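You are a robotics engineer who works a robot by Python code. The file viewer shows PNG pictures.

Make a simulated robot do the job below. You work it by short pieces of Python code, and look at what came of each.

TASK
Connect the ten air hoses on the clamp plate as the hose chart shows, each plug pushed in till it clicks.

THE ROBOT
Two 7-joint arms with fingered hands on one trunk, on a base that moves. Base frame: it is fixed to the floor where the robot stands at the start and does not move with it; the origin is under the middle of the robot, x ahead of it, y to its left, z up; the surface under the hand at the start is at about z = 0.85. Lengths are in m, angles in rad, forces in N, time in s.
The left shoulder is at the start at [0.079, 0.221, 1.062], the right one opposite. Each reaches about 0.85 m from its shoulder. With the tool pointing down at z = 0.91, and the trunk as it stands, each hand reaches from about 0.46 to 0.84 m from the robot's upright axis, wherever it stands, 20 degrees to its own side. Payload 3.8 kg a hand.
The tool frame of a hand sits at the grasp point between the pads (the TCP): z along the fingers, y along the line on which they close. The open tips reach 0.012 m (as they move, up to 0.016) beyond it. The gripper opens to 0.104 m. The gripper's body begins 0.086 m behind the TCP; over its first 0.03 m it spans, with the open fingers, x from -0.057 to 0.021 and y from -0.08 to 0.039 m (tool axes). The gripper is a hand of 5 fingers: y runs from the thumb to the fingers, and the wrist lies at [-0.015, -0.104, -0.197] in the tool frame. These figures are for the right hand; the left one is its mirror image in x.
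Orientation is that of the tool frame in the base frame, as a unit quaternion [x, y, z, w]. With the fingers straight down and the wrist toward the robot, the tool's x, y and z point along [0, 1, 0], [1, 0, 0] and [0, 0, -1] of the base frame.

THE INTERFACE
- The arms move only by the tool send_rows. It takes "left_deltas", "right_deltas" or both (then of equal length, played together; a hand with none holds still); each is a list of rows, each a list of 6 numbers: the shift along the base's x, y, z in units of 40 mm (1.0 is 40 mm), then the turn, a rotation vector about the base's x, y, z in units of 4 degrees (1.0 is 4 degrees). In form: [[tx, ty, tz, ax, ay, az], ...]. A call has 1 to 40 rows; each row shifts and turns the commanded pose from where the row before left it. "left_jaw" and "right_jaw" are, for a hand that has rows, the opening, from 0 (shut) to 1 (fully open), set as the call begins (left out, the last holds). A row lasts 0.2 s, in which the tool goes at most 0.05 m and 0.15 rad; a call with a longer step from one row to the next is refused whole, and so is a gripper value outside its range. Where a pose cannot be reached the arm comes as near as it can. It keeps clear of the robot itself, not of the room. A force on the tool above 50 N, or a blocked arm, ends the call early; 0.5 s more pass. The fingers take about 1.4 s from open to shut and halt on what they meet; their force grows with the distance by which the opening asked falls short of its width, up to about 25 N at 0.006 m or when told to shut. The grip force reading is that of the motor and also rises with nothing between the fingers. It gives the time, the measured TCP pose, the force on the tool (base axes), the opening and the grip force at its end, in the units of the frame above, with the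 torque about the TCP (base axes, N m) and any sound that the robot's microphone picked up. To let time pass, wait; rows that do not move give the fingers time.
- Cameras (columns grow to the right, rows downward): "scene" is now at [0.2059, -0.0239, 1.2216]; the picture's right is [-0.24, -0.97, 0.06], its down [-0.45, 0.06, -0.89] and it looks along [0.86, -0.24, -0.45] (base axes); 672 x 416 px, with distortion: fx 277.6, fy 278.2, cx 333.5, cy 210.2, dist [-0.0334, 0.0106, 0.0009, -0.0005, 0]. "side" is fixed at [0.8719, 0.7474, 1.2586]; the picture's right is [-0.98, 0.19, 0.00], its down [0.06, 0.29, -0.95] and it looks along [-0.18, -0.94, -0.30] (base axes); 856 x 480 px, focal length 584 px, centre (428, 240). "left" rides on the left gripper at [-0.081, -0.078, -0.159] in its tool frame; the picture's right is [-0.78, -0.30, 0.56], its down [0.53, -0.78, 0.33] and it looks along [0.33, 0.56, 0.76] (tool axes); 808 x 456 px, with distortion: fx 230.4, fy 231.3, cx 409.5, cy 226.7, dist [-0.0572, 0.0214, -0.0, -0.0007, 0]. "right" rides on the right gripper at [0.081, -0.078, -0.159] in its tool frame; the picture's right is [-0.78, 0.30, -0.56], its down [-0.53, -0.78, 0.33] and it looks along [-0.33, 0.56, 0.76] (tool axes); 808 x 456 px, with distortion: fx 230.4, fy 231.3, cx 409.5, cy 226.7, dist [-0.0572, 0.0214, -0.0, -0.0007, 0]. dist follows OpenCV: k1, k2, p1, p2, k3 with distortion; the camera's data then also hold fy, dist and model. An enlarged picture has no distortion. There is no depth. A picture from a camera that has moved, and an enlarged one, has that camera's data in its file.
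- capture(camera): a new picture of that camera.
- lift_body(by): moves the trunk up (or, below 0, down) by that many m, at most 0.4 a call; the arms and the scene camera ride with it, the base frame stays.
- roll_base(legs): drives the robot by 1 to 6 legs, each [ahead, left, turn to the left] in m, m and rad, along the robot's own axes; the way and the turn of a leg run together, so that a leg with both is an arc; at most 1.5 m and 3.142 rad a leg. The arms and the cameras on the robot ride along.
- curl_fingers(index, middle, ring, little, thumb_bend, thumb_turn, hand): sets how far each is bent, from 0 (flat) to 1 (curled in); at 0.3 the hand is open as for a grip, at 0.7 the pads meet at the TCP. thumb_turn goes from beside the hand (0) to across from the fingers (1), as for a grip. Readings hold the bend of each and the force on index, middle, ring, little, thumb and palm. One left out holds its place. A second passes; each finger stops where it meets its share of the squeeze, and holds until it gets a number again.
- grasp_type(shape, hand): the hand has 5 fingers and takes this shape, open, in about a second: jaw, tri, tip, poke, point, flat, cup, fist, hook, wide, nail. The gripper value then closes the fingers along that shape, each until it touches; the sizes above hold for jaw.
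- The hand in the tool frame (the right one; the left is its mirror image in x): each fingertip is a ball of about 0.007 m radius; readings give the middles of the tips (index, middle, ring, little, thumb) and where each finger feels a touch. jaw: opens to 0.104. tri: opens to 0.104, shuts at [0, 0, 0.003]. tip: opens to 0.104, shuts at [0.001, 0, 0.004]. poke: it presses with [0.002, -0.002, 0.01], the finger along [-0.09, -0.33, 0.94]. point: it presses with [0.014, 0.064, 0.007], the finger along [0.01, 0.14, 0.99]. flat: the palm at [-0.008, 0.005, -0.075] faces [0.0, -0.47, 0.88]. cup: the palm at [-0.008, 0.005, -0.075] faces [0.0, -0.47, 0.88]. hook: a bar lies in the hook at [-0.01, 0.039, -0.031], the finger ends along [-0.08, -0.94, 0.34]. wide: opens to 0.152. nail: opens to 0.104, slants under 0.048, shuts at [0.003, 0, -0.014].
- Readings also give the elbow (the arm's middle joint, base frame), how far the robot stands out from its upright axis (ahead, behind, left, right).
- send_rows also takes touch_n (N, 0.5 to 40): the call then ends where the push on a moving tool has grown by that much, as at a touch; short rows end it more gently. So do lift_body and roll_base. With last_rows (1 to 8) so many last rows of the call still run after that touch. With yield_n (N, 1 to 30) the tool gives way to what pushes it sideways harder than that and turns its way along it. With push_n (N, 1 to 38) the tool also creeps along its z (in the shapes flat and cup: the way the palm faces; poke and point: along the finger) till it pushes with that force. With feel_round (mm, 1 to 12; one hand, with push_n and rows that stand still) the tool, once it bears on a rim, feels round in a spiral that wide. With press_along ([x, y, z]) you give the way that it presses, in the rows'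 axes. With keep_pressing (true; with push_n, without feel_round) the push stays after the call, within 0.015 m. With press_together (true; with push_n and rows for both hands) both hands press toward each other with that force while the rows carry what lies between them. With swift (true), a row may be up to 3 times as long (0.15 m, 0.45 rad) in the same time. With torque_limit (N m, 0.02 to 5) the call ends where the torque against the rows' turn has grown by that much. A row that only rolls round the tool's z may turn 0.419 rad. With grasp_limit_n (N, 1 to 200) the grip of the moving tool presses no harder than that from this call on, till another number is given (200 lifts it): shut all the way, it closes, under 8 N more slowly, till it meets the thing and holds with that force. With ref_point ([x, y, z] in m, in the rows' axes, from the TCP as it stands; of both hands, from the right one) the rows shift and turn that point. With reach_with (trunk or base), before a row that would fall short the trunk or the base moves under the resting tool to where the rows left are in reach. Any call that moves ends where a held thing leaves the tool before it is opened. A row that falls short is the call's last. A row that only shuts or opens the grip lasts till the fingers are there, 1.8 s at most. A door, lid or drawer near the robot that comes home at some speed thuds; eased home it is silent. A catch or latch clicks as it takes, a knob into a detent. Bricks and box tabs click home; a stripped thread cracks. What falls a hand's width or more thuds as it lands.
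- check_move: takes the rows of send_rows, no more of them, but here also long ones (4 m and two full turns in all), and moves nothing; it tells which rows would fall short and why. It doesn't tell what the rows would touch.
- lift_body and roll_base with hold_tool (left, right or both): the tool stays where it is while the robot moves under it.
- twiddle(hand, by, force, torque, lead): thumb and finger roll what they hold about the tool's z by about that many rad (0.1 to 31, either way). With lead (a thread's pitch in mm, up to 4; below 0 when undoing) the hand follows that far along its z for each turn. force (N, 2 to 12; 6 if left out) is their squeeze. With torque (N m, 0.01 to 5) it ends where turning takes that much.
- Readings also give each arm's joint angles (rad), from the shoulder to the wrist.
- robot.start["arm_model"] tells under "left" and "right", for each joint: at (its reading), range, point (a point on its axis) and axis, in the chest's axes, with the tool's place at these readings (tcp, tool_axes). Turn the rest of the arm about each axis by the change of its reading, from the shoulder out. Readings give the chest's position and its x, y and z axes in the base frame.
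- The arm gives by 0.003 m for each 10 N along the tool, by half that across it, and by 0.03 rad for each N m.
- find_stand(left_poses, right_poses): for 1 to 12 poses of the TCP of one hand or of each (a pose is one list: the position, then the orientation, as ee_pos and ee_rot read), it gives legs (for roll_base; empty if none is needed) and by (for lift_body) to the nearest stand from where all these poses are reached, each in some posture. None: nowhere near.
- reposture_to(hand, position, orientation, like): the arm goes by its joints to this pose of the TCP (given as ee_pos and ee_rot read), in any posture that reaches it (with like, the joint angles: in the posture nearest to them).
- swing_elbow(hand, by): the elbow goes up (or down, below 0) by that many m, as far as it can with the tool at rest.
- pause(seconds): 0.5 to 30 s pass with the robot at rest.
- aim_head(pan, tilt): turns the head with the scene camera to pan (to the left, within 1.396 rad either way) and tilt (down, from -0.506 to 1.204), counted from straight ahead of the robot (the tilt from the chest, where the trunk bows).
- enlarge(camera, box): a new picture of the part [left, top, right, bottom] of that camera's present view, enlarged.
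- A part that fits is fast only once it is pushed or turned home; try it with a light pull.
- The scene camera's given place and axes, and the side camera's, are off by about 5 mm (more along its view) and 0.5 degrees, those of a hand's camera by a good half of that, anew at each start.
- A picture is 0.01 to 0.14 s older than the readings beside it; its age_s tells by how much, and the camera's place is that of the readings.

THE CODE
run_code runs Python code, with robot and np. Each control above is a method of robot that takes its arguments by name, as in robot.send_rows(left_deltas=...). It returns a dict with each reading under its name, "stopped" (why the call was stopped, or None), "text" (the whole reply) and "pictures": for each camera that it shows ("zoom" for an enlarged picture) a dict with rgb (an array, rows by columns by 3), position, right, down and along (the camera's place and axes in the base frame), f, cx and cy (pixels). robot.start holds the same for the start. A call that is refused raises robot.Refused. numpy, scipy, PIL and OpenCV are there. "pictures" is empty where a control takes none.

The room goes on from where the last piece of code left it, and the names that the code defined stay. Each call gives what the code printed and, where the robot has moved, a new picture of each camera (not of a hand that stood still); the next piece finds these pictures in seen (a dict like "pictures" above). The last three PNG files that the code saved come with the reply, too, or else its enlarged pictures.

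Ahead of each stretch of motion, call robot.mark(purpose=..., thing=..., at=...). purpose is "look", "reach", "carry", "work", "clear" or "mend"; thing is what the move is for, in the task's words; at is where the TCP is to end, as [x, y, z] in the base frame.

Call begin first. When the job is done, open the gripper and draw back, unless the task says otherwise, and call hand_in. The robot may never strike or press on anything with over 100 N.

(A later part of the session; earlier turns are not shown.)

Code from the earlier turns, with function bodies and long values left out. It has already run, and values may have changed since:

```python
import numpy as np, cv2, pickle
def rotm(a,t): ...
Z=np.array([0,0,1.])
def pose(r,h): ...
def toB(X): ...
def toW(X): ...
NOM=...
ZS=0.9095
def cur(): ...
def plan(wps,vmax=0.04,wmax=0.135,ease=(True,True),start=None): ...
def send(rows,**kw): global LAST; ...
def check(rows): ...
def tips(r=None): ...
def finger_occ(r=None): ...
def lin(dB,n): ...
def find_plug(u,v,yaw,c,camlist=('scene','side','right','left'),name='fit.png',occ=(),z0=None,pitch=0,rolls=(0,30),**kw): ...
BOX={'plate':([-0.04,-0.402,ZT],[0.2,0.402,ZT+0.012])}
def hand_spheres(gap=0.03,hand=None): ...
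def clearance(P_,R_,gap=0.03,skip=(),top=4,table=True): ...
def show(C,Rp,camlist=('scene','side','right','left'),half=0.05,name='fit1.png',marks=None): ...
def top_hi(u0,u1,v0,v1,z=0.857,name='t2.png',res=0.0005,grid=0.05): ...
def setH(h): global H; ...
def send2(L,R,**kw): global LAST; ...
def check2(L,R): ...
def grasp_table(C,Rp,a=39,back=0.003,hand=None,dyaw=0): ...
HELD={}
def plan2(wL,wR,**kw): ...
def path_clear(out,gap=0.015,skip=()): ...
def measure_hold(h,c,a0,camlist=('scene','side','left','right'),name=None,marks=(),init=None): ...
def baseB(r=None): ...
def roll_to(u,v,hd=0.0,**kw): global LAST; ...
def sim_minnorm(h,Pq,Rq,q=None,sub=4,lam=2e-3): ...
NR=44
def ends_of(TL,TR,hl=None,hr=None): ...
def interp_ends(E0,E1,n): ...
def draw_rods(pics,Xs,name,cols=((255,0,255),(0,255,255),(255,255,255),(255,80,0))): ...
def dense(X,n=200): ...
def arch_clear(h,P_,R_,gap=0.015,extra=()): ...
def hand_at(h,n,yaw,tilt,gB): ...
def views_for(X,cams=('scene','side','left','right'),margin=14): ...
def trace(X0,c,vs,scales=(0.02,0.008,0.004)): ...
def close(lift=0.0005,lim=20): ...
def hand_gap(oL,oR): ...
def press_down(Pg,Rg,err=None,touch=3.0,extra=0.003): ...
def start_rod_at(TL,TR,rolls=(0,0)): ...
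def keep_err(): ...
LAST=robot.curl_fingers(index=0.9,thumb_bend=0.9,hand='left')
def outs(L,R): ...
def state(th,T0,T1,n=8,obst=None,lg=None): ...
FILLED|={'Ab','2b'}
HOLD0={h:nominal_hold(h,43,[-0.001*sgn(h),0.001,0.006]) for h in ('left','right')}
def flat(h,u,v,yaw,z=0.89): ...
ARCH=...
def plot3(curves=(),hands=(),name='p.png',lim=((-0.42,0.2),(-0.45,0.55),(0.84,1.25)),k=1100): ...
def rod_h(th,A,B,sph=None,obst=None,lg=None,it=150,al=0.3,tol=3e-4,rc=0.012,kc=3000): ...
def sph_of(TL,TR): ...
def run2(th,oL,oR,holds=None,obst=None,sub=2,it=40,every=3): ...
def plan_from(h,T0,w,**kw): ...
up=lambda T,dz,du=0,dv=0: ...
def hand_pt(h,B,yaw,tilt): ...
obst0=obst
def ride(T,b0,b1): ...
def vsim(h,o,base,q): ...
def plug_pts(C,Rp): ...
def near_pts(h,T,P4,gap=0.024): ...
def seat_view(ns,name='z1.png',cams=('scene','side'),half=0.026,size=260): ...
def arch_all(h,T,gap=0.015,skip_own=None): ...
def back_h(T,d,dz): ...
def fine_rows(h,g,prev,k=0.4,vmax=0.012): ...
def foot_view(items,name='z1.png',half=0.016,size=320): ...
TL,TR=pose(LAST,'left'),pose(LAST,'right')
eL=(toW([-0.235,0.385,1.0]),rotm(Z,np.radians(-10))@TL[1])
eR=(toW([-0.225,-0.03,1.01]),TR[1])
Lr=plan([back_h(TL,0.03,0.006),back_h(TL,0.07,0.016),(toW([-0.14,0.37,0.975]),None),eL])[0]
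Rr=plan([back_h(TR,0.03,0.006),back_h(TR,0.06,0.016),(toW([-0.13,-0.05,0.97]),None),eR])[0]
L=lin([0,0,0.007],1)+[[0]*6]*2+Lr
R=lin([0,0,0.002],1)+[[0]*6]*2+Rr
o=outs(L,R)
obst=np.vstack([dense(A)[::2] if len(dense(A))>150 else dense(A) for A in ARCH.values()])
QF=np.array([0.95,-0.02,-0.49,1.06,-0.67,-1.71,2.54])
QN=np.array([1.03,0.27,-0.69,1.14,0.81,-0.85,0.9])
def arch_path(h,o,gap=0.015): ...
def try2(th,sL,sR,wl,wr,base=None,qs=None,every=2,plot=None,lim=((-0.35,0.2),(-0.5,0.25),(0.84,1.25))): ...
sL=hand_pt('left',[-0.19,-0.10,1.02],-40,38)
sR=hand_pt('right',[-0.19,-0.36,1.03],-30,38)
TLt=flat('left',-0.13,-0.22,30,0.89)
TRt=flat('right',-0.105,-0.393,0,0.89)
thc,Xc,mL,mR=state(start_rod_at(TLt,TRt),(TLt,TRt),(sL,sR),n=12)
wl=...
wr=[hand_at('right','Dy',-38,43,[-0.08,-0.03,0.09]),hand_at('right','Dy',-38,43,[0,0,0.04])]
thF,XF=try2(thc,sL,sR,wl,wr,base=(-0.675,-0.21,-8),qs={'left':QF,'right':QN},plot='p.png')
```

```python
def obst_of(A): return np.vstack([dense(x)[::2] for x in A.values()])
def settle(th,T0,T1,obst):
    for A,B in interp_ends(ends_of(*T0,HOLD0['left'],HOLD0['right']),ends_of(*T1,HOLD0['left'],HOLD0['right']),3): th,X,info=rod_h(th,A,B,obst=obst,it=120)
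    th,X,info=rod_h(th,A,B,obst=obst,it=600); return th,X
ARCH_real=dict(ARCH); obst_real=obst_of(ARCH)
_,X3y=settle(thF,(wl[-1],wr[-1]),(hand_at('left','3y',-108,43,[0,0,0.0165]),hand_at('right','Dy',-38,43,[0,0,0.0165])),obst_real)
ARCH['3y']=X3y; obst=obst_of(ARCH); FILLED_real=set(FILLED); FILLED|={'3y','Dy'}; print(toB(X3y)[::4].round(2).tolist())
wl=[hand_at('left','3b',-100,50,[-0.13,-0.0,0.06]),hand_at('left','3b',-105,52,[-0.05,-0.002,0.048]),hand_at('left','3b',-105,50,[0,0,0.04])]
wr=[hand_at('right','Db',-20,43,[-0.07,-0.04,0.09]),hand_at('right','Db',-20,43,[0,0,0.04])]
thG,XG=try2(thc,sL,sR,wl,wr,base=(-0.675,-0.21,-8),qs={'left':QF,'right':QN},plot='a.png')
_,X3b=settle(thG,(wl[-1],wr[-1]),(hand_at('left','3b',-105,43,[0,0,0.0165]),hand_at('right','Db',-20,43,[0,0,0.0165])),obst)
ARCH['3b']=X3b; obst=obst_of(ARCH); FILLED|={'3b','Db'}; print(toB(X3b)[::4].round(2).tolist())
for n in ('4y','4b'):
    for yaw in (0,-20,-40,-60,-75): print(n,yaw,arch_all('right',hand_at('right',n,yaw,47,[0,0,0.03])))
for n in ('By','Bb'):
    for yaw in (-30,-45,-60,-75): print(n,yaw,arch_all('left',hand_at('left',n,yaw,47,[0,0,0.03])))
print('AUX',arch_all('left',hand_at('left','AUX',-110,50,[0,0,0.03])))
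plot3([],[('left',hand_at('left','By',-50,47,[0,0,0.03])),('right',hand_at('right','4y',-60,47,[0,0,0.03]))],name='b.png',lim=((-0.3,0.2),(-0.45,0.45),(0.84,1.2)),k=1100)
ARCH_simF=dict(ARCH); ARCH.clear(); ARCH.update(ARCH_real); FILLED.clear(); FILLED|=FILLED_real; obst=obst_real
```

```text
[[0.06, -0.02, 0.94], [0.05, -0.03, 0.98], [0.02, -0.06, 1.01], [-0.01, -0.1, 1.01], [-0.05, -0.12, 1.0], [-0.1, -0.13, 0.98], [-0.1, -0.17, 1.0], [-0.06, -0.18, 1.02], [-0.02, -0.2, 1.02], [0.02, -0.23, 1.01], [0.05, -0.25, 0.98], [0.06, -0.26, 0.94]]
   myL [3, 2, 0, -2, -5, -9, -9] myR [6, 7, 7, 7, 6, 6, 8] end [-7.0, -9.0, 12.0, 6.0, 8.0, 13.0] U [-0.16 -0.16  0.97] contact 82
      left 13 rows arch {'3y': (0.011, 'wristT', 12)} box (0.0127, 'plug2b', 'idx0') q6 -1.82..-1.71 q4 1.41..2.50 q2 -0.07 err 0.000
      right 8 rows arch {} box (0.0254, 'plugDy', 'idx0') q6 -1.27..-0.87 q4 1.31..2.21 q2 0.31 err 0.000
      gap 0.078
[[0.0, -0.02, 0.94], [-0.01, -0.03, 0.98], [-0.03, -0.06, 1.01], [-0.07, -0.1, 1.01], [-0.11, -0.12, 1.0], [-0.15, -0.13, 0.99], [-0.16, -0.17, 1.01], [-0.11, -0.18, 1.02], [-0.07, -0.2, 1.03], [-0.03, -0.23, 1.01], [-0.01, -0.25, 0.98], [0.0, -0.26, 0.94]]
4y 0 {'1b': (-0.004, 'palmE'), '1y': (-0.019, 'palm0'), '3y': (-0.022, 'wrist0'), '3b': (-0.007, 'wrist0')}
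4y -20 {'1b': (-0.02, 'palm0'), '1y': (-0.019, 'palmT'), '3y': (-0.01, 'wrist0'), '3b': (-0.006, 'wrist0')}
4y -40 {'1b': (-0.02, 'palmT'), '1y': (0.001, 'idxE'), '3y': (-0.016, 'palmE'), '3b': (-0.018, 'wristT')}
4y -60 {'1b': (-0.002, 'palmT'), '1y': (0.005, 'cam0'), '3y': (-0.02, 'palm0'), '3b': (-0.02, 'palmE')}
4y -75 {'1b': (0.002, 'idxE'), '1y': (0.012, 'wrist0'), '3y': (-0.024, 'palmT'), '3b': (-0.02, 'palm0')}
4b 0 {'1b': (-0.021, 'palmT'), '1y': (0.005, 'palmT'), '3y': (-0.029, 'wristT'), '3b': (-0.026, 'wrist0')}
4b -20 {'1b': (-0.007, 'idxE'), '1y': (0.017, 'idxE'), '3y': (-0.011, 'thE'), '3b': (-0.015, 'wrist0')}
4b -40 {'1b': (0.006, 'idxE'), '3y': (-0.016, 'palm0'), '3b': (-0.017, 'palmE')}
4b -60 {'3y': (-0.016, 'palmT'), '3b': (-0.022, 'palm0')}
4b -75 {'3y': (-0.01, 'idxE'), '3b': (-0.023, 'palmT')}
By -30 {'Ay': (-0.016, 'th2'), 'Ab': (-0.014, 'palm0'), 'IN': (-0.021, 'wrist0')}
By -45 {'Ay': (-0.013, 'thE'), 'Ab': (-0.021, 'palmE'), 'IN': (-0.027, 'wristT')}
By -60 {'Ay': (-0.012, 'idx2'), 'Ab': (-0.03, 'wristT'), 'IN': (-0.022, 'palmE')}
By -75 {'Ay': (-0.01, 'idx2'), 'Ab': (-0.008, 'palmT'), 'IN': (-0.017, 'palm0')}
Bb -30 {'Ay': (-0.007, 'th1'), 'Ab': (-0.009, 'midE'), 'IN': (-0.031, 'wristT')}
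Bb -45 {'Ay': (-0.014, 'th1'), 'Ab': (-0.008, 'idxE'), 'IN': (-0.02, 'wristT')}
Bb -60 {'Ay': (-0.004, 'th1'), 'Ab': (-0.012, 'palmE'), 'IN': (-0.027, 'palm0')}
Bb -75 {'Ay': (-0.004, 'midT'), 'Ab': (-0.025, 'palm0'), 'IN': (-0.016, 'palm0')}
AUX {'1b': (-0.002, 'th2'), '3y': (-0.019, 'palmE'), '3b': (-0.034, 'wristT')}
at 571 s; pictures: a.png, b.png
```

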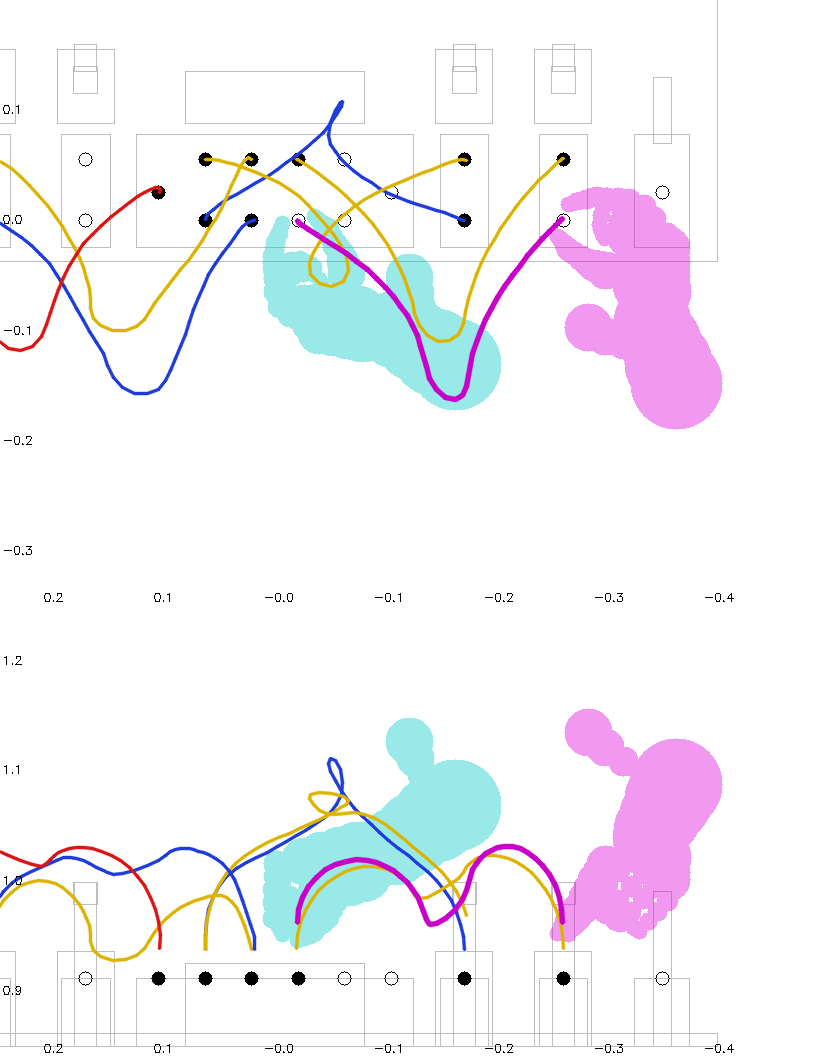

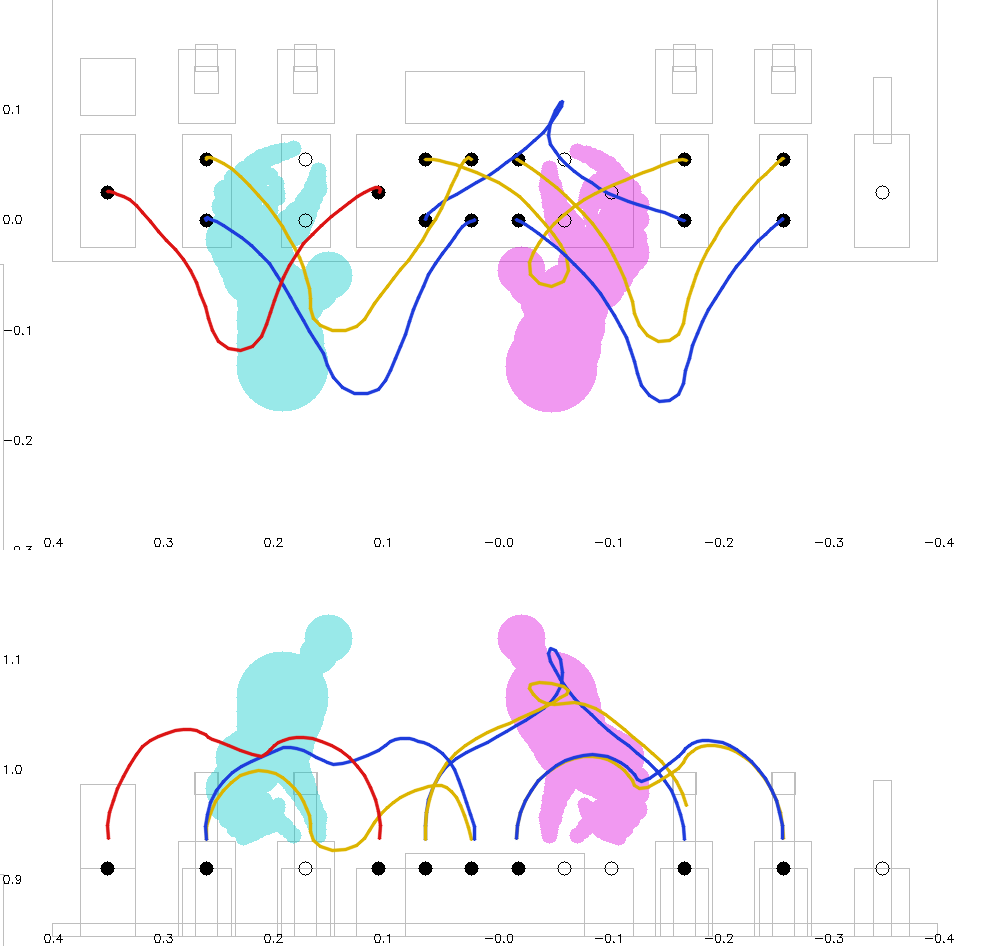

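```python
def clr2(h,n,yaw,tilt,filled,gh=0.016,gap=0.015):
    T=hand_at(h,n,yaw,tilt,[0,0,gh]); S,N=hand_spheres(gap,h); X=toB(T[0]+S[:,:3]@T[1].T); best=(9,'','')
    for m in filled:
        if m==n: continue
        c=np.array(NOM[m][:2]); r=np.linalg.norm(X[:,:2]-c,axis=1)
        for rad,top in ((0.0082,0.026),(0.005,0.034)):
            q=np.c_[r-rad,X[:,2]-(ZS+top)]; d=np.linalg.norm(np.maximum(q,0),axis=1)+np.minimum(q.max(1),0)-S[:,3]; i=d.argmin(); best=min(best,(d[i],m,N[i]))
    for k,(lo,hi) in BOX.items():
        q=np.maximum(np.array(lo)-X,X-np.array(hi)); d=np.linalg.norm(np.maximum(q,0),axis=1)+np.minimum(q.max(1),0)-S[:,3]; i=d.argmin(); best=min(best,(d[i],k,N[i]))
    return best
def table2(h,n,extra,tilts=(30,37,44,52),yaws=range(20,-131,-10),gh=0.016):
    print(h[0].upper(),n,'with',sorted(extra)); print('     ',' '.join('%4d'%y for y in yaws))
    for t in tilts: print('  %2d '%t,' '.join('%4.0f'%(clr2(h,n,y,t,FILLED|set(extra),gh)[0]*1000) for y in yaws))
table2('left','3y',['4y','4b']); table2('left','3b',['4y','4b','3y']); table2('left','3y',['4y','4b','3b','AUX'])
table2('right','4y',['3y','3b']); table2('right','4y',['3y','3b','4b']); table2('right','4y',['3y','3b','4b','AUX']); table2('right','4b',['3y','3b','AUX','4y']); table2('left','3y',[])
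table2('left','By',[]); table2('left','Bb',['By']); table2('left','By',['Bb'])
```

```text
L 3y with ['4b', '4y']
        20   10    0  -10  -20  -30  -40  -50  -60  -70  -80  -90 -100 -110 -120 -130
  30     3   -3   -3   -5   -6   -6   -3   -3   -6   -9    1    4    2    1    1   -4
  37     3   -4   -9   -9   -8   -5   -5   -6   -8  -10   -2    4    2    0   -4   -7
  44    -4   -6   -7   -8   -9   -7   -8  -10  -12  -13   -7    2    2   -1   -8  -11
  52   -13   -6   -9  -11   -8   -9  -11  -14  -12  -13   -8   -1   -0   -2  -10  -11
L 3b with ['3y', '4b', '4y']
        20   10    0  -10  -20  -30  -40  -50  -60  -70  -80  -90 -100 -110 -120 -130
  30     3   -3   -3   -5   -6   -6   -3   -3   -3    0    3    4    2    1    2    3
  37     1   -4   -9   -9   -8   -5   -5   -6   -6    1    2    4    2    0   -0   -0
  44    -3   -6   -7   -8   -9   -7   -8  -10   -5    0    2    5    2   -1   -2   -3
  52   -13   -6   -9  -11   -8   -9  -11   -9   -5   -0    2    5    2   -2   -4   -7
L 3y with ['3b', '4b', '4y', 'AUX']
        20   10    0  -10  -20  -30  -40  -50  -60  -70  -80  -90 -100 -110 -120 -130
  30     3   -3   -3   -5   -6   -6   -3   -3   -6   -9    1   -2   -3   -4   -7   -4
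  37     3   -4   -9   -9   -8   -5   -5   -6   -8  -10   -2   -4   -5   -7  -10   -7
  44    -4   -6   -7   -8   -9   -7   -8  -10  -12  -13   -7   -8   -8  -10  -10  -11
  52   -13   -6   -9  -11   -8   -9  -11  -14  -12  -13   -9  -10  -10  -12  -14  -11
R 4y with ['3b', '3y']
        20   10    0  -10  -20  -30  -40  -50  -60  -70  -80  -90 -100 -110 -120 -130
  30     8    8    8    8    8    8    8    8    8    8    7    4    2    1    1   -4
  37     5    8    8    8    8    8    8    8    8    8    8    5    2    0   -4   -7
  44     0    2    7    4    7    8    8    8    8    8    8    5    2   -1   -8  -11
  52    -3   -8   -4   -4    1   -0   -0   -0   -0   -0   -0   -0   -0   -2  -10  -11
R 4y with ['3b', '3y', '4b']
        20   10    0  -10  -20  -30  -40  -50  -60  -70  -80  -90 -100 -110 -120 -130
  30     8    8    8    8    8    8    8    8    8    8    2   -2   -3   -4   -7   -4
  37     5    8    8    8    8    8    8    8    8    5   -2   -4   -5   -7  -10   -7
  44     0    2    7    4    7    8    7    7    8    2   -5   -8   -8  -10  -10  -11
  52    -3   -8   -4   -4    1   -0   -0   -0   -0   -0   -9  -10  -10  -12  -14  -11
R 4y with ['3b', '3y', '4b', 'AUX']
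        20   10    0  -10  -20  -30  -40  -50  -60  -70  -80  -90 -100 -110 -120 -130
  30     8    8    8    8    3   -1   -2   -5   -7   -7    1   -2   -3   -4   -7   -4
  37     5    8    8    8   -0   -5   -6   -8  -11   -8   -3   -4   -5   -7  -10   -7
  44     0    2    6    4   -2  -10   -8   -9  -12  -10   -6   -8   -8  -10  -10  -11
  52    -3   -8   -4   -4   -4  -11  -11  -13  -15  -10   -9  -10  -10  -12  -14  -11
R 4b with ['3b', '3y', '4y', 'AUX']
        20   10    0  -10  -20  -30  -40  -50  -60  -70  -80  -90 -100 -110 -120 -130
  30    -5   -6   -7   -4   -2   -1    3    8    8    8    7    4    2    1    2    3
  37   -10  -11  -12   -4   -6   -3    3    8    8    8    8    5    2    0   -0   -0
  44   -11  -13  -10   -6   -9   -3    4    8    8    8    8    5    2   -1   -2   -3
  52   -14  -15  -13   -9   -9   -4    1    8    8    8    8    6    2   -2   -4   -7
L 3y with []
        20   10    0  -10  -20  -30  -40  -50  -60  -70  -80  -90 -100 -110 -120 -130
  30     3   -3   -3   -5   -6   -6   -3   -3   -6   -9    1    4    7    8    8    8
  37     3   -4   -9   -9   -8   -5   -5   -6   -8  -10   -2    4    8    8    8    8
  44    -4   -6   -7   -8   -9   -7   -8  -10  -12  -13   -7    2    7    8    8    8
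  52   -13   -6   -9  -11   -8   -9  -11  -14  -12  -13   -8   -1   -0   -0   -0   -0
L By with []
        20   10    0  -10  -20  -30  -40  -50  -60  -70  -80  -90 -100 -110 -120 -130
  30     3    3    3    4    6    8    8    8    8    8    8    8    8    8    8    8
  37    -1   -4    3    1    2    8    8    8    8    8    8    8    8    8    8    8
  44    -6   -6    1   -8   -3    8    3    4    8    8    8    8    8    8    8    8
  52   -10  -10   -2  -12   -7   -3   -6   -3    8    6    2   -0   -0   -0   -0    3
L Bb with ['By']
        20   10    0  -10  -20  -30  -40  -50  -60  -70  -80  -90 -100 -110 -120 -130
  30     6    8    8    8    8    8    8    8    8    8    8    8    8    8    8    8
  37     6    8    8    1    2    8    8    8    8    8    8    8    8    8    8    8
  44     2    7    6   -8   -3    8    8    8    8    8    8    8    8    8    8    8
  52    -8    1   -0  -12   -7    0    2    8    8    8    8    8    8    8    8    8
L By with ['Bb']
        20   10    0  -10  -20  -30  -40  -50  -60  -70  -80  -90 -100 -110 -120 -130
  30     3    3    3    4    6    8    8    8    8    8    2   -2   -3   -4   -7   -2
  37    -1   -4    3    1    2    8    8    8    8    5   -2   -4   -5   -7  -10   -3
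  44    -6   -6    1   -8   -3    8    3    4    8    2   -5   -8   -8  -10  -10   -5
  52   -10  -10   -2  -12   -7   -3   -6   -3    3    0   -9  -10  -10  -12  -14   -6
at 571 s; pictures: none, as the robot has not moved
```

```python
cs=[]
wl0=hand_at('left','3y',-108,50,[0,0,0.04]); wr0=hand_at('right','Dy',-38,43,[0,0,0.04])
for (yl,yr),c in zip(((-108,-38),(-120,-70),(-120,-110),(-140,-130)),'moky'):
    T1=(hand_at('left','3y',yl,43,[0,0,0.0165]),hand_at('right','Dy',yr,43,[0,0,0.0165])); th=thF
    for A,B in interp_ends(ends_of(wl0,wr0,HOLD0['left'],HOLD0['right']),ends_of(*T1,HOLD0['left'],HOLD0['right']),8): th,X,info=rod_h(th,A,B,obst=obst,it=100)
    th,X,info=rod_h(th,A,B,obst=obst,it=600); cs.append((X,c if c!='y' else 'g')); print(yl,yr,toB(X)[4:24:4].round(3).tolist(),(info['mA']@T1[0][1]).round(0),(info['mB']@T1[1][1]).round(0))
plot3(cs,[],lim=((-0.25,0.15),(-0.4,0.15),(0.84,1.15)),k=1400)
```

```text
-108 -38 [[0.047, -0.033, 0.982], [0.022, -0.064, 1.008], [-0.013, -0.095, 1.011], [-0.053, -0.118, 0.999], [-0.096, -0.131, 0.983]] [ -3. -10.  11.] [ 5.  4. 13.]
-120 -70 [[0.047, -0.033, 0.982], [0.021, -0.065, 1.006], [-0.014, -0.097, 1.005], [-0.053, -0.117, 0.987], [-0.093, -0.129, 0.964]] [ -1. -12.  10.] [ 5. -3. 14.]
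-120 -110 [[0.046, -0.034, 0.981], [0.02, -0.065, 1.004], [-0.017, -0.095, 0.999], [-0.055, -0.113, 0.977], [-0.092, -0.123, 0.949]] [ -1. -12.  10.] [  2. -11.  12.]
-140 -130 [[0.046, -0.036, 0.981], [0.022, -0.071, 0.997], [-0.01, -0.102, 0.982], [-0.042, -0.117, 0.95], [-0.073, -0.123, 0.914]] [  2. -15.   8.] [ -0. -14.  10.]
at 571 s; pictures: p.png
```

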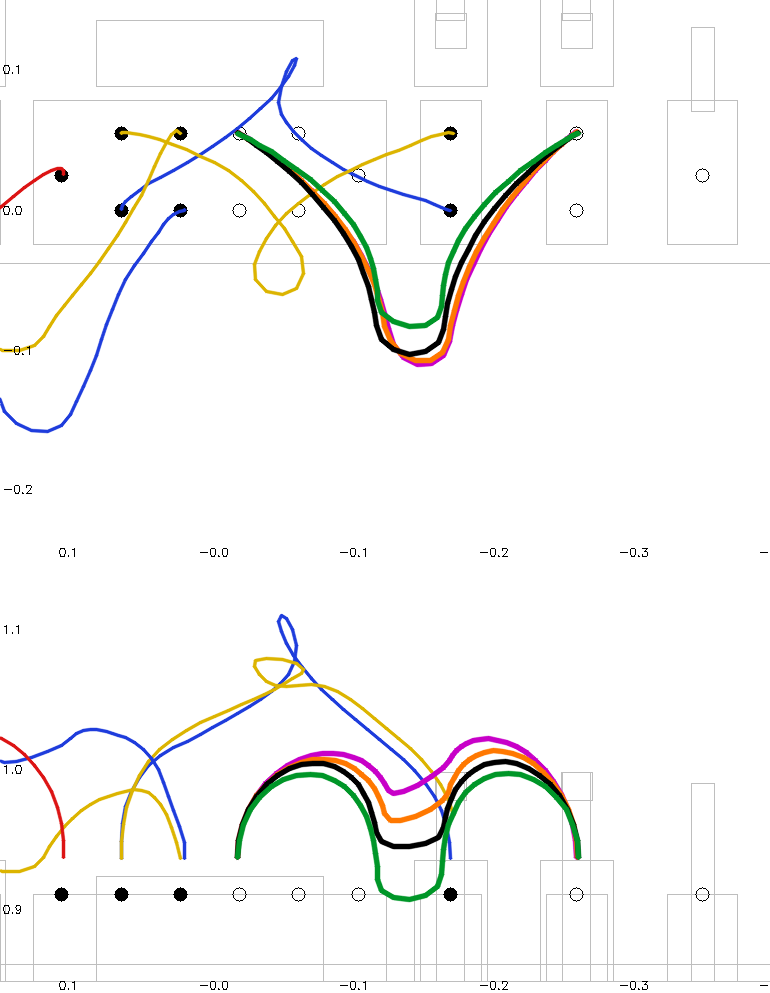

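```python
b0=baseB(); b1=(-0.675,-0.21,-8)
tL=flat('left',-0.225,-0.215,-8,1.0); tR=flat('right',-0.235,-0.52,-8,1.04); cL,cR=ride(tL,b1,b0),ride(tR,b1,b0); print(toB(cL[0]),toB(cR[0]))
L,R,out=plan2([cL],[cR]); o=outs(L,R); print(hand_gap(*o)); path_clear(o,gap=0.024)
for h,oo in zip(('left','right'),o):
    setH(h); Q=sim_minnorm(h,oo[1],oo[2]); print(h,'q6',Q[:,5].min().round(2),Q[:,5].max().round(2),'q4',Q[:,3].max().round(2),'q2',Q[:,1].min().round(2),Q[-1].round(2),arch_path(h,oo,0.024))
sw=[ride(cL,b0,np.array(b0)+(np.array(b1)-b0)*f) for f in np.linspace(0,1,15)]; print(min(arch_clear('left',*T,0.024) for T in sw))
if check2(L,R):
    robot.mark(purpose='reach',thing='yellow hose for valve 3 and clamp D',at=[float(x) for x in toW([-0.105,-0.352,0.86])])
    send2(L,R,left_jaw=0.21,right_jaw=0.22)
    if not LAST['stopped']: roll_to(*b1)
```

```text
[-0.2458  0.3683  1.0026] [-0.1859  0.069   1.0426]
0.209
left [(0.0551, 'nozz', 'lit2')]
right [(0.1583, 'valves', 'idxT')]
left q6 -1.28 -0.84 q4 2.44 q2 0.71 [ 1.16  1.08 -1.13  2.44  0.84 -0.87 -0.41] {}
right q6 -1.22 -1.08 q4 2.24 q2 0.67 [ 0.17  1.05  0.21  2.24  1.52 -1.11 -1.3 ] {}
(0.067, 'Ab', 'thT')
20 rows: ['every row is in reach']
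t 576.0 stop: None []
   L [-0.2438  0.3687  1.0003] F [ 0.6  0.1 -0.2] gap 0.0206 ff [0.0, 0.0, 0.0, 0.1, 0.0, 0.0] q [ 1.13  1.06 -1.11  2.43  0.84 -0.88 -0.42] elb [-0.53  0.75  1.1 ]
   R [-0.1857  0.0665  1.0409] F [ 1.1 -0.5 -0.7] gap 0.0217 ff [0.0, 0.0, 0.0, 0.1, 0.0, 0.0] q [ 0.16  1.04  0.22  2.23  1.52 -1.13 -1.31] elb [-0.56 -0.2   1.03]
base [-0.6817 -0.2093 -8.794 ] None 579.3 []
at 579 s; pictures: scene, right, left, side
```

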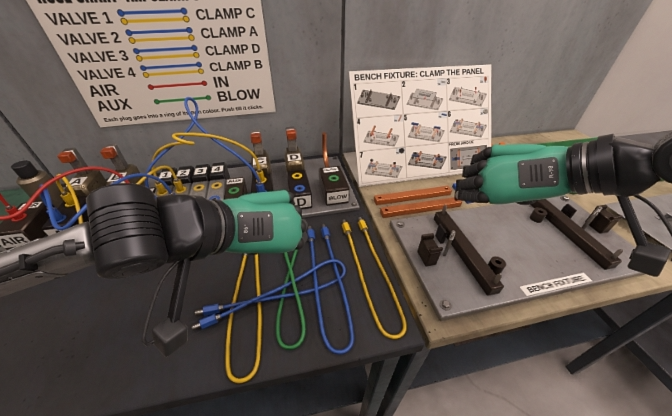

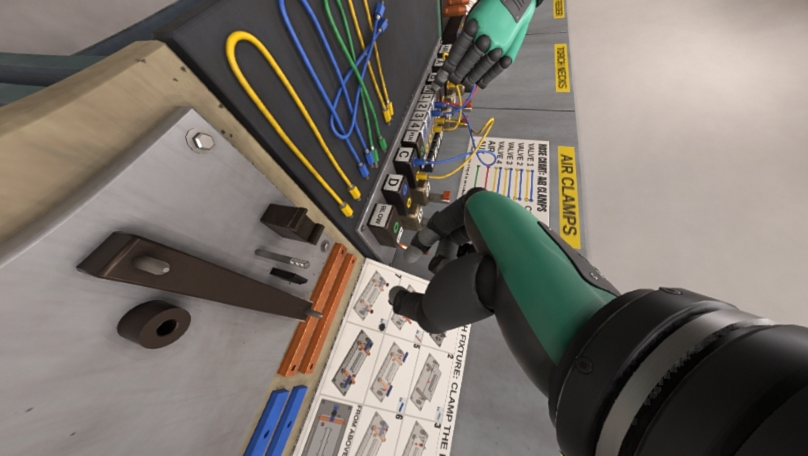

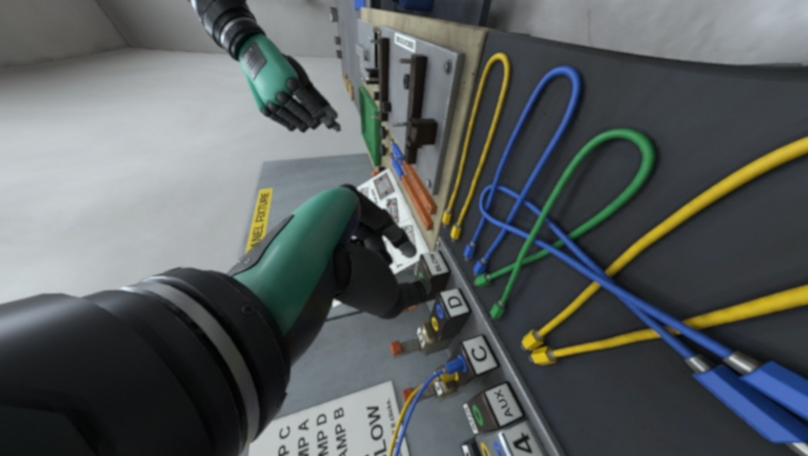

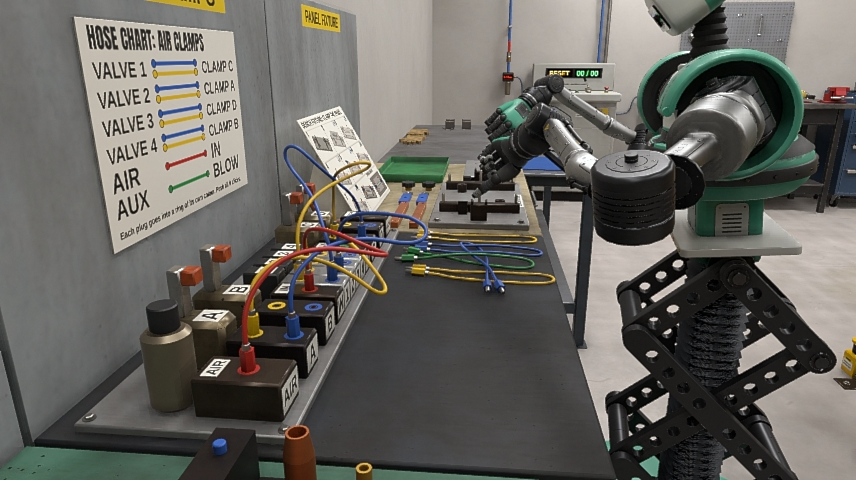

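```python
setH('left'); CyL,RyL=find_plug(-0.105,-0.352,0,'y',name='a.png'); CyR,RyR=find_plug(-0.105,-0.393,0,'y',name='b.png')
top_hi(-0.42,0.05,-0.72,-0.22,z=0.862,res=0.0006)
```

```text
plug [-0.1035 -0.3547  0.856 ] yaw 0.7 pitch -0.1 roll 0.4 [64, 49, 65, 67] [ 0.   0.1  0.1 -0.3 -0.2 -0.1 -0.   0.3] 0.48
plug [-0.103  -0.3947  0.856 ] yaw 0.7 pitch -0.0 roll 1.0 [64, 58, 64, 69] [ 0.   0.   0.2 -0.3 -0.2  0.1  0.2  0.4] 0.51
at 579 s; pictures: a.png, b.png, t2.png
```

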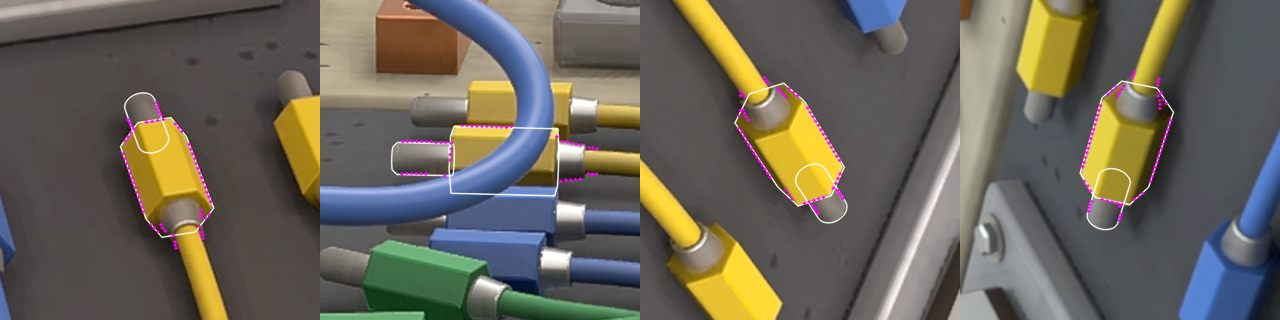

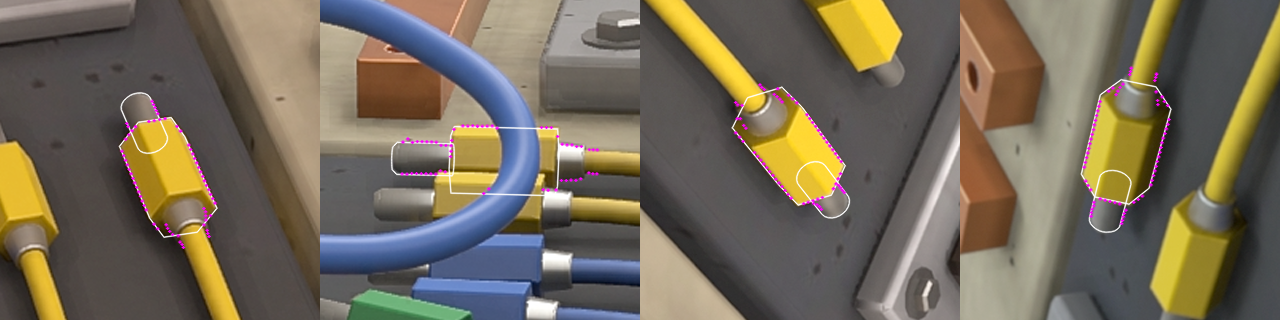

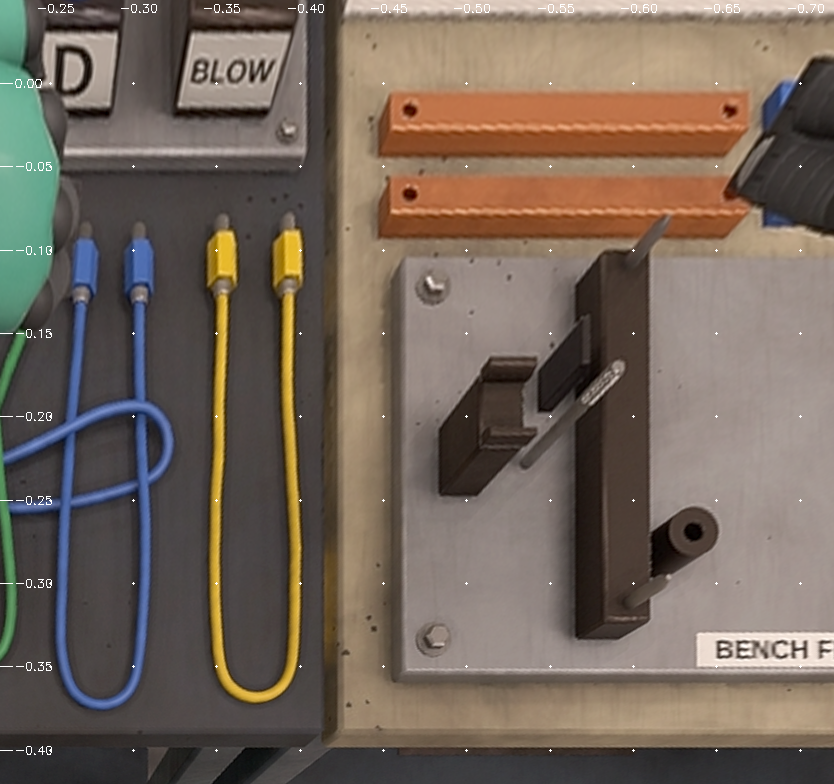

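```python
BOX['fixplate']=([-0.357,-0.9,0.8],[-0.103,-0.455,0.864]); BOX['fixblock']=([-0.25,-0.512,0.8],[-0.198,-0.482,0.905]); BOX['fixpin']=([-0.24,-0.545,0.8],[-0.17,-0.528,0.925]); BOX['fixbar']=([-0.335,-0.62,0.8],[-0.11,-0.563,0.915]); BOX['bars']=([-0.095,-0.67,0.8],[-0.005,-0.446,0.868])
gL=grasp_table(CyL,RyL,a=41,back=0.002,hand='left'); gR=grasp_table(CyR,RyR,a=41,back=0.002,hand='right')
setH('right'); print(clearance(*gR,0.024,top=5)); setH('left'); print(clearance(*gL,0.024,top=3),near_pts('left',gL,plug_pts(CyR,RyR)))
hL=up(gL,0.013); rows,Pq,Rq=plan([up(gL,0.05,-0.012,0.006),hL]); c=check(rows)
if 'every row' in c['text']:
    send(rows+[[0]*6],jaw=0.215); print('err',toB(cur()[0])-toB(hL[0]),toB(tips()).round(4).tolist()); show(CyL,RyL,name='a.png',half=0.04)
```

```text
[(0.0014, 'table', 'idxT'), (0.011, 'table', 'th1'), (0.0149, 'fixblock', 'cam0'), (0.0206, 'fixplate', 'camE'), (0.024, 'bars', 'th0')]
[(0.0009, 'table', 'idxT'), (0.0106, 'table', 'th1'), (0.0581, 'bars', 'mid2')] (np.float64(0.0004), 'idx1')
8 rows: every row is in reach
left fingertips at the last pose, as now bent (base frame): [[0.636, -0.547, 0.871], [0.61, -0.517, 0.911], [0.615, -0.515, 0.929], [0.617, -0.515, 0.942], [0.645, -0.511, 0.872]]
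t 581.3 stop: None | tcpB [-0.1087 -0.3566  0.8748] F [-0.1  1.1  0.6] gap 0.0206 ff [0.1, 0.1, 0.0, 0.1, 0.1, 0.0] q [ 1.04  0.39 -1.27  1.64  0.36 -0.78 -0.32] []
err [-0.0008 -0.0018  0.0018] [[-0.1054, -0.3749, 0.8719], [-0.106, -0.3372, 0.873]]
at 581 s; pictures: scene, left, side, a.png
```

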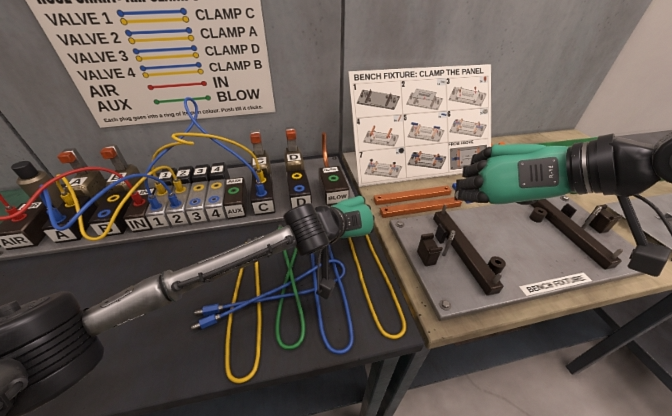

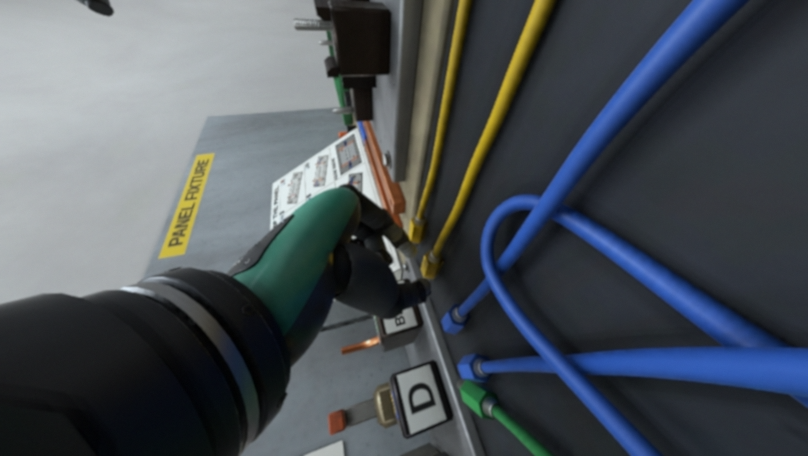

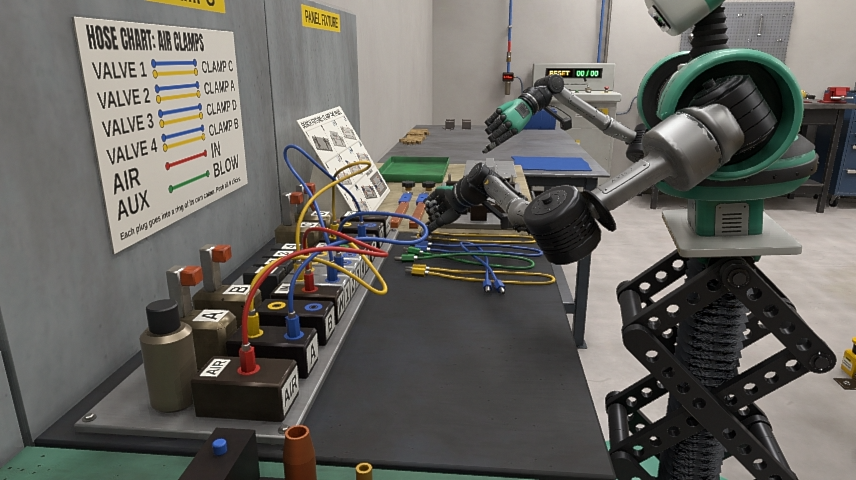

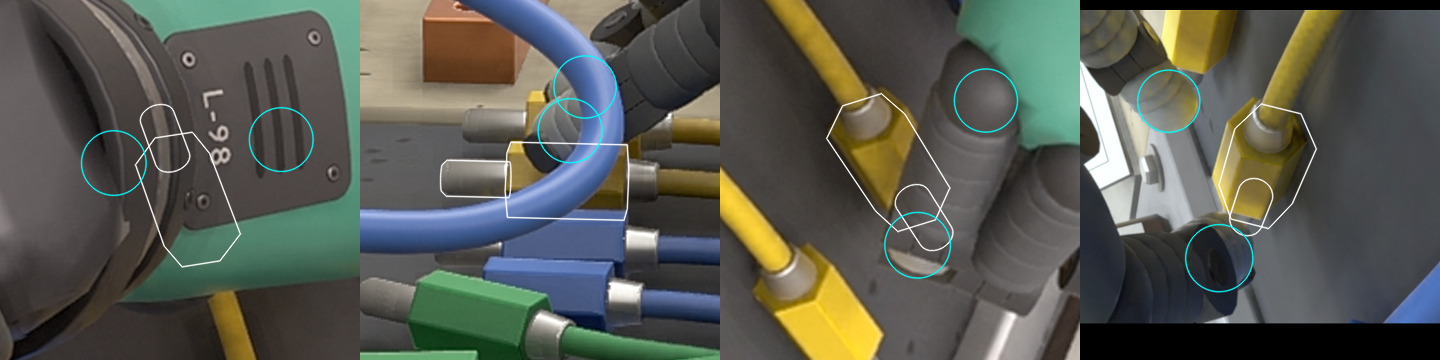

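```python
setH('left'); err=cur()[0]-hL[0]; e,T=press_down(*gL,err); 
if abs(e[1])<0.003 and abs(e[0])<0.003: close(lift=-0.0005,lim=22)
keep_err(); ChL,RhL=measure_hold('left','y',41,camlist=('side','left','right'),init=(CyL,RyL),name='a.png')
```

```text
t 583.1 stop: stopped in row 6 (left hand): the force on the tool changed by as much as was asked; the commanded pose now lies on the row's line, as far along as the tool got | tcpB [-0.1081 -0.3538  0.8602] F [0.5 0.3 2.4] gap 0.0217 ff [1.1, 0.0, 0.0, 0.1, 0.9, 0.1] q [ 1.02  0.39 -1.27  1.61  0.32 -0.76 -0.31] []
  off [-0.0001  0.0009  0.0002] tips [[-0.1045, -0.372, 0.8574], [-0.1052, -0.3353, 0.8589]]
t 585.0 stop: None | tcpB [-0.1074 -0.3544  0.8634] F [ 0.1 -0.6  5.3] gap 0.0105 ff [15.7, 0.0, 0.0, 0.0, 17.9, 0.0] q [ 1.02  0.39 -1.26  1.62  0.32 -0.76 -0.31] []
  touch [[-0.0022, 0.0047, 0.0053], None, None, None, [0.0024, -0.0068, 0.0036]]
   left pinch: tips dx -0.0066 dy 0.0131 dz 0.0015 force 15.7 17.9
held: Cl [-0.0022 -0.0002  0.0061] a -45.8 side 7.6 axisB [ 0.989  -0.119   0.0884] tipB [-0.0766 -0.3576  0.8602] grip at 0.0004 [34, 32, 5] [ 0.2 -0.1 -0.   0.3 -0.3  0.2] 0.67
at 585 s; pictures: scene, left, side, a.png
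```

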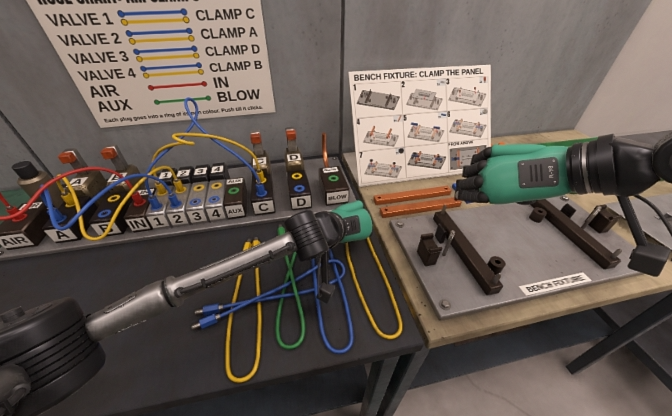

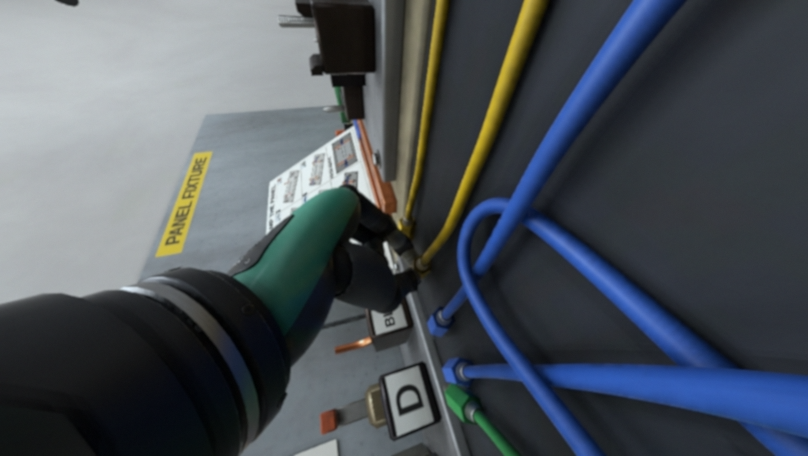

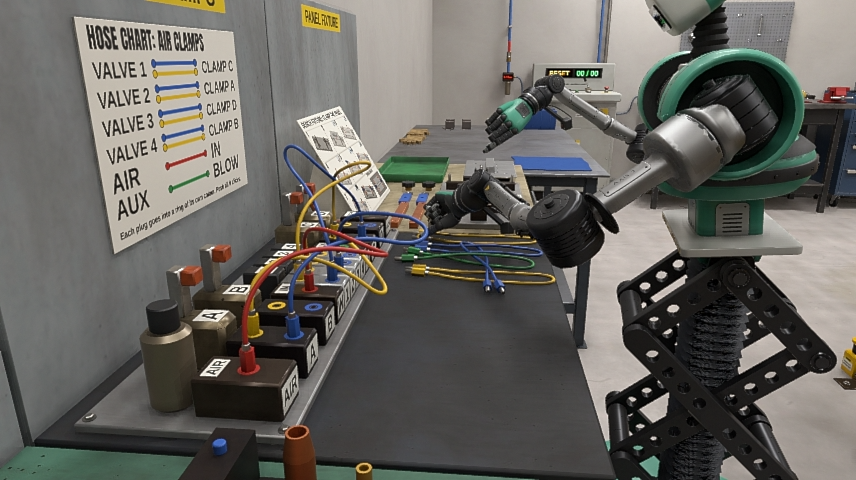

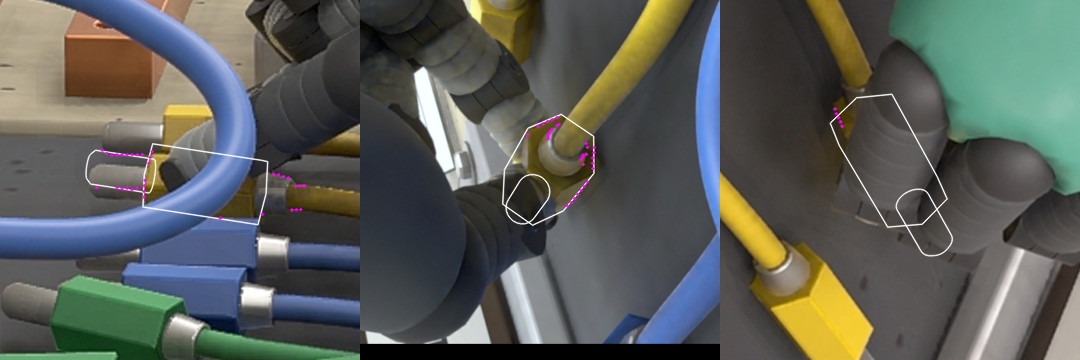

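```python
setH('left'); robot.mark(purpose='mend',thing='grip on the yellow plug',at=[float(x) for x in gL[0]])
send(lin([0,0,0.002],1)+[[0]*6]*3,jaw=0.215); print(toB(tips()).round(4).tolist()); keep_err()
CyL2,RyL2=find_plug(-0.1035,-0.3547,0,'y',name='a.png',camlist=('side','left','right'),occ=finger_occ()); show(CyL2,RyL2,camlist=('side','left','right'),name='b.png',half=0.03)
```

```text
t 586.3 stop: None | tcpB [-0.1079 -0.355   0.8622] F [-0.1  0.1  1.2] gap 0.0221 ff [0.0, 0.0, 0.0, 0.1, 0.1, 0.0] q [ 1.02  0.39 -1.27  1.61  0.32 -0.76 -0.31] []
[[-0.1053, -0.3732, 0.8602], [-0.1059, -0.3359, 0.8598]]
plug [-0.1039 -0.354   0.8562] yaw -6.7 pitch -0.3 roll 1.4 [30, 32, 11] [ 0.2  0.6 -0.8  0.3 -0.3  0.1] 0.64
at 586 s; pictures: scene, left, side, a.png, b.png
```

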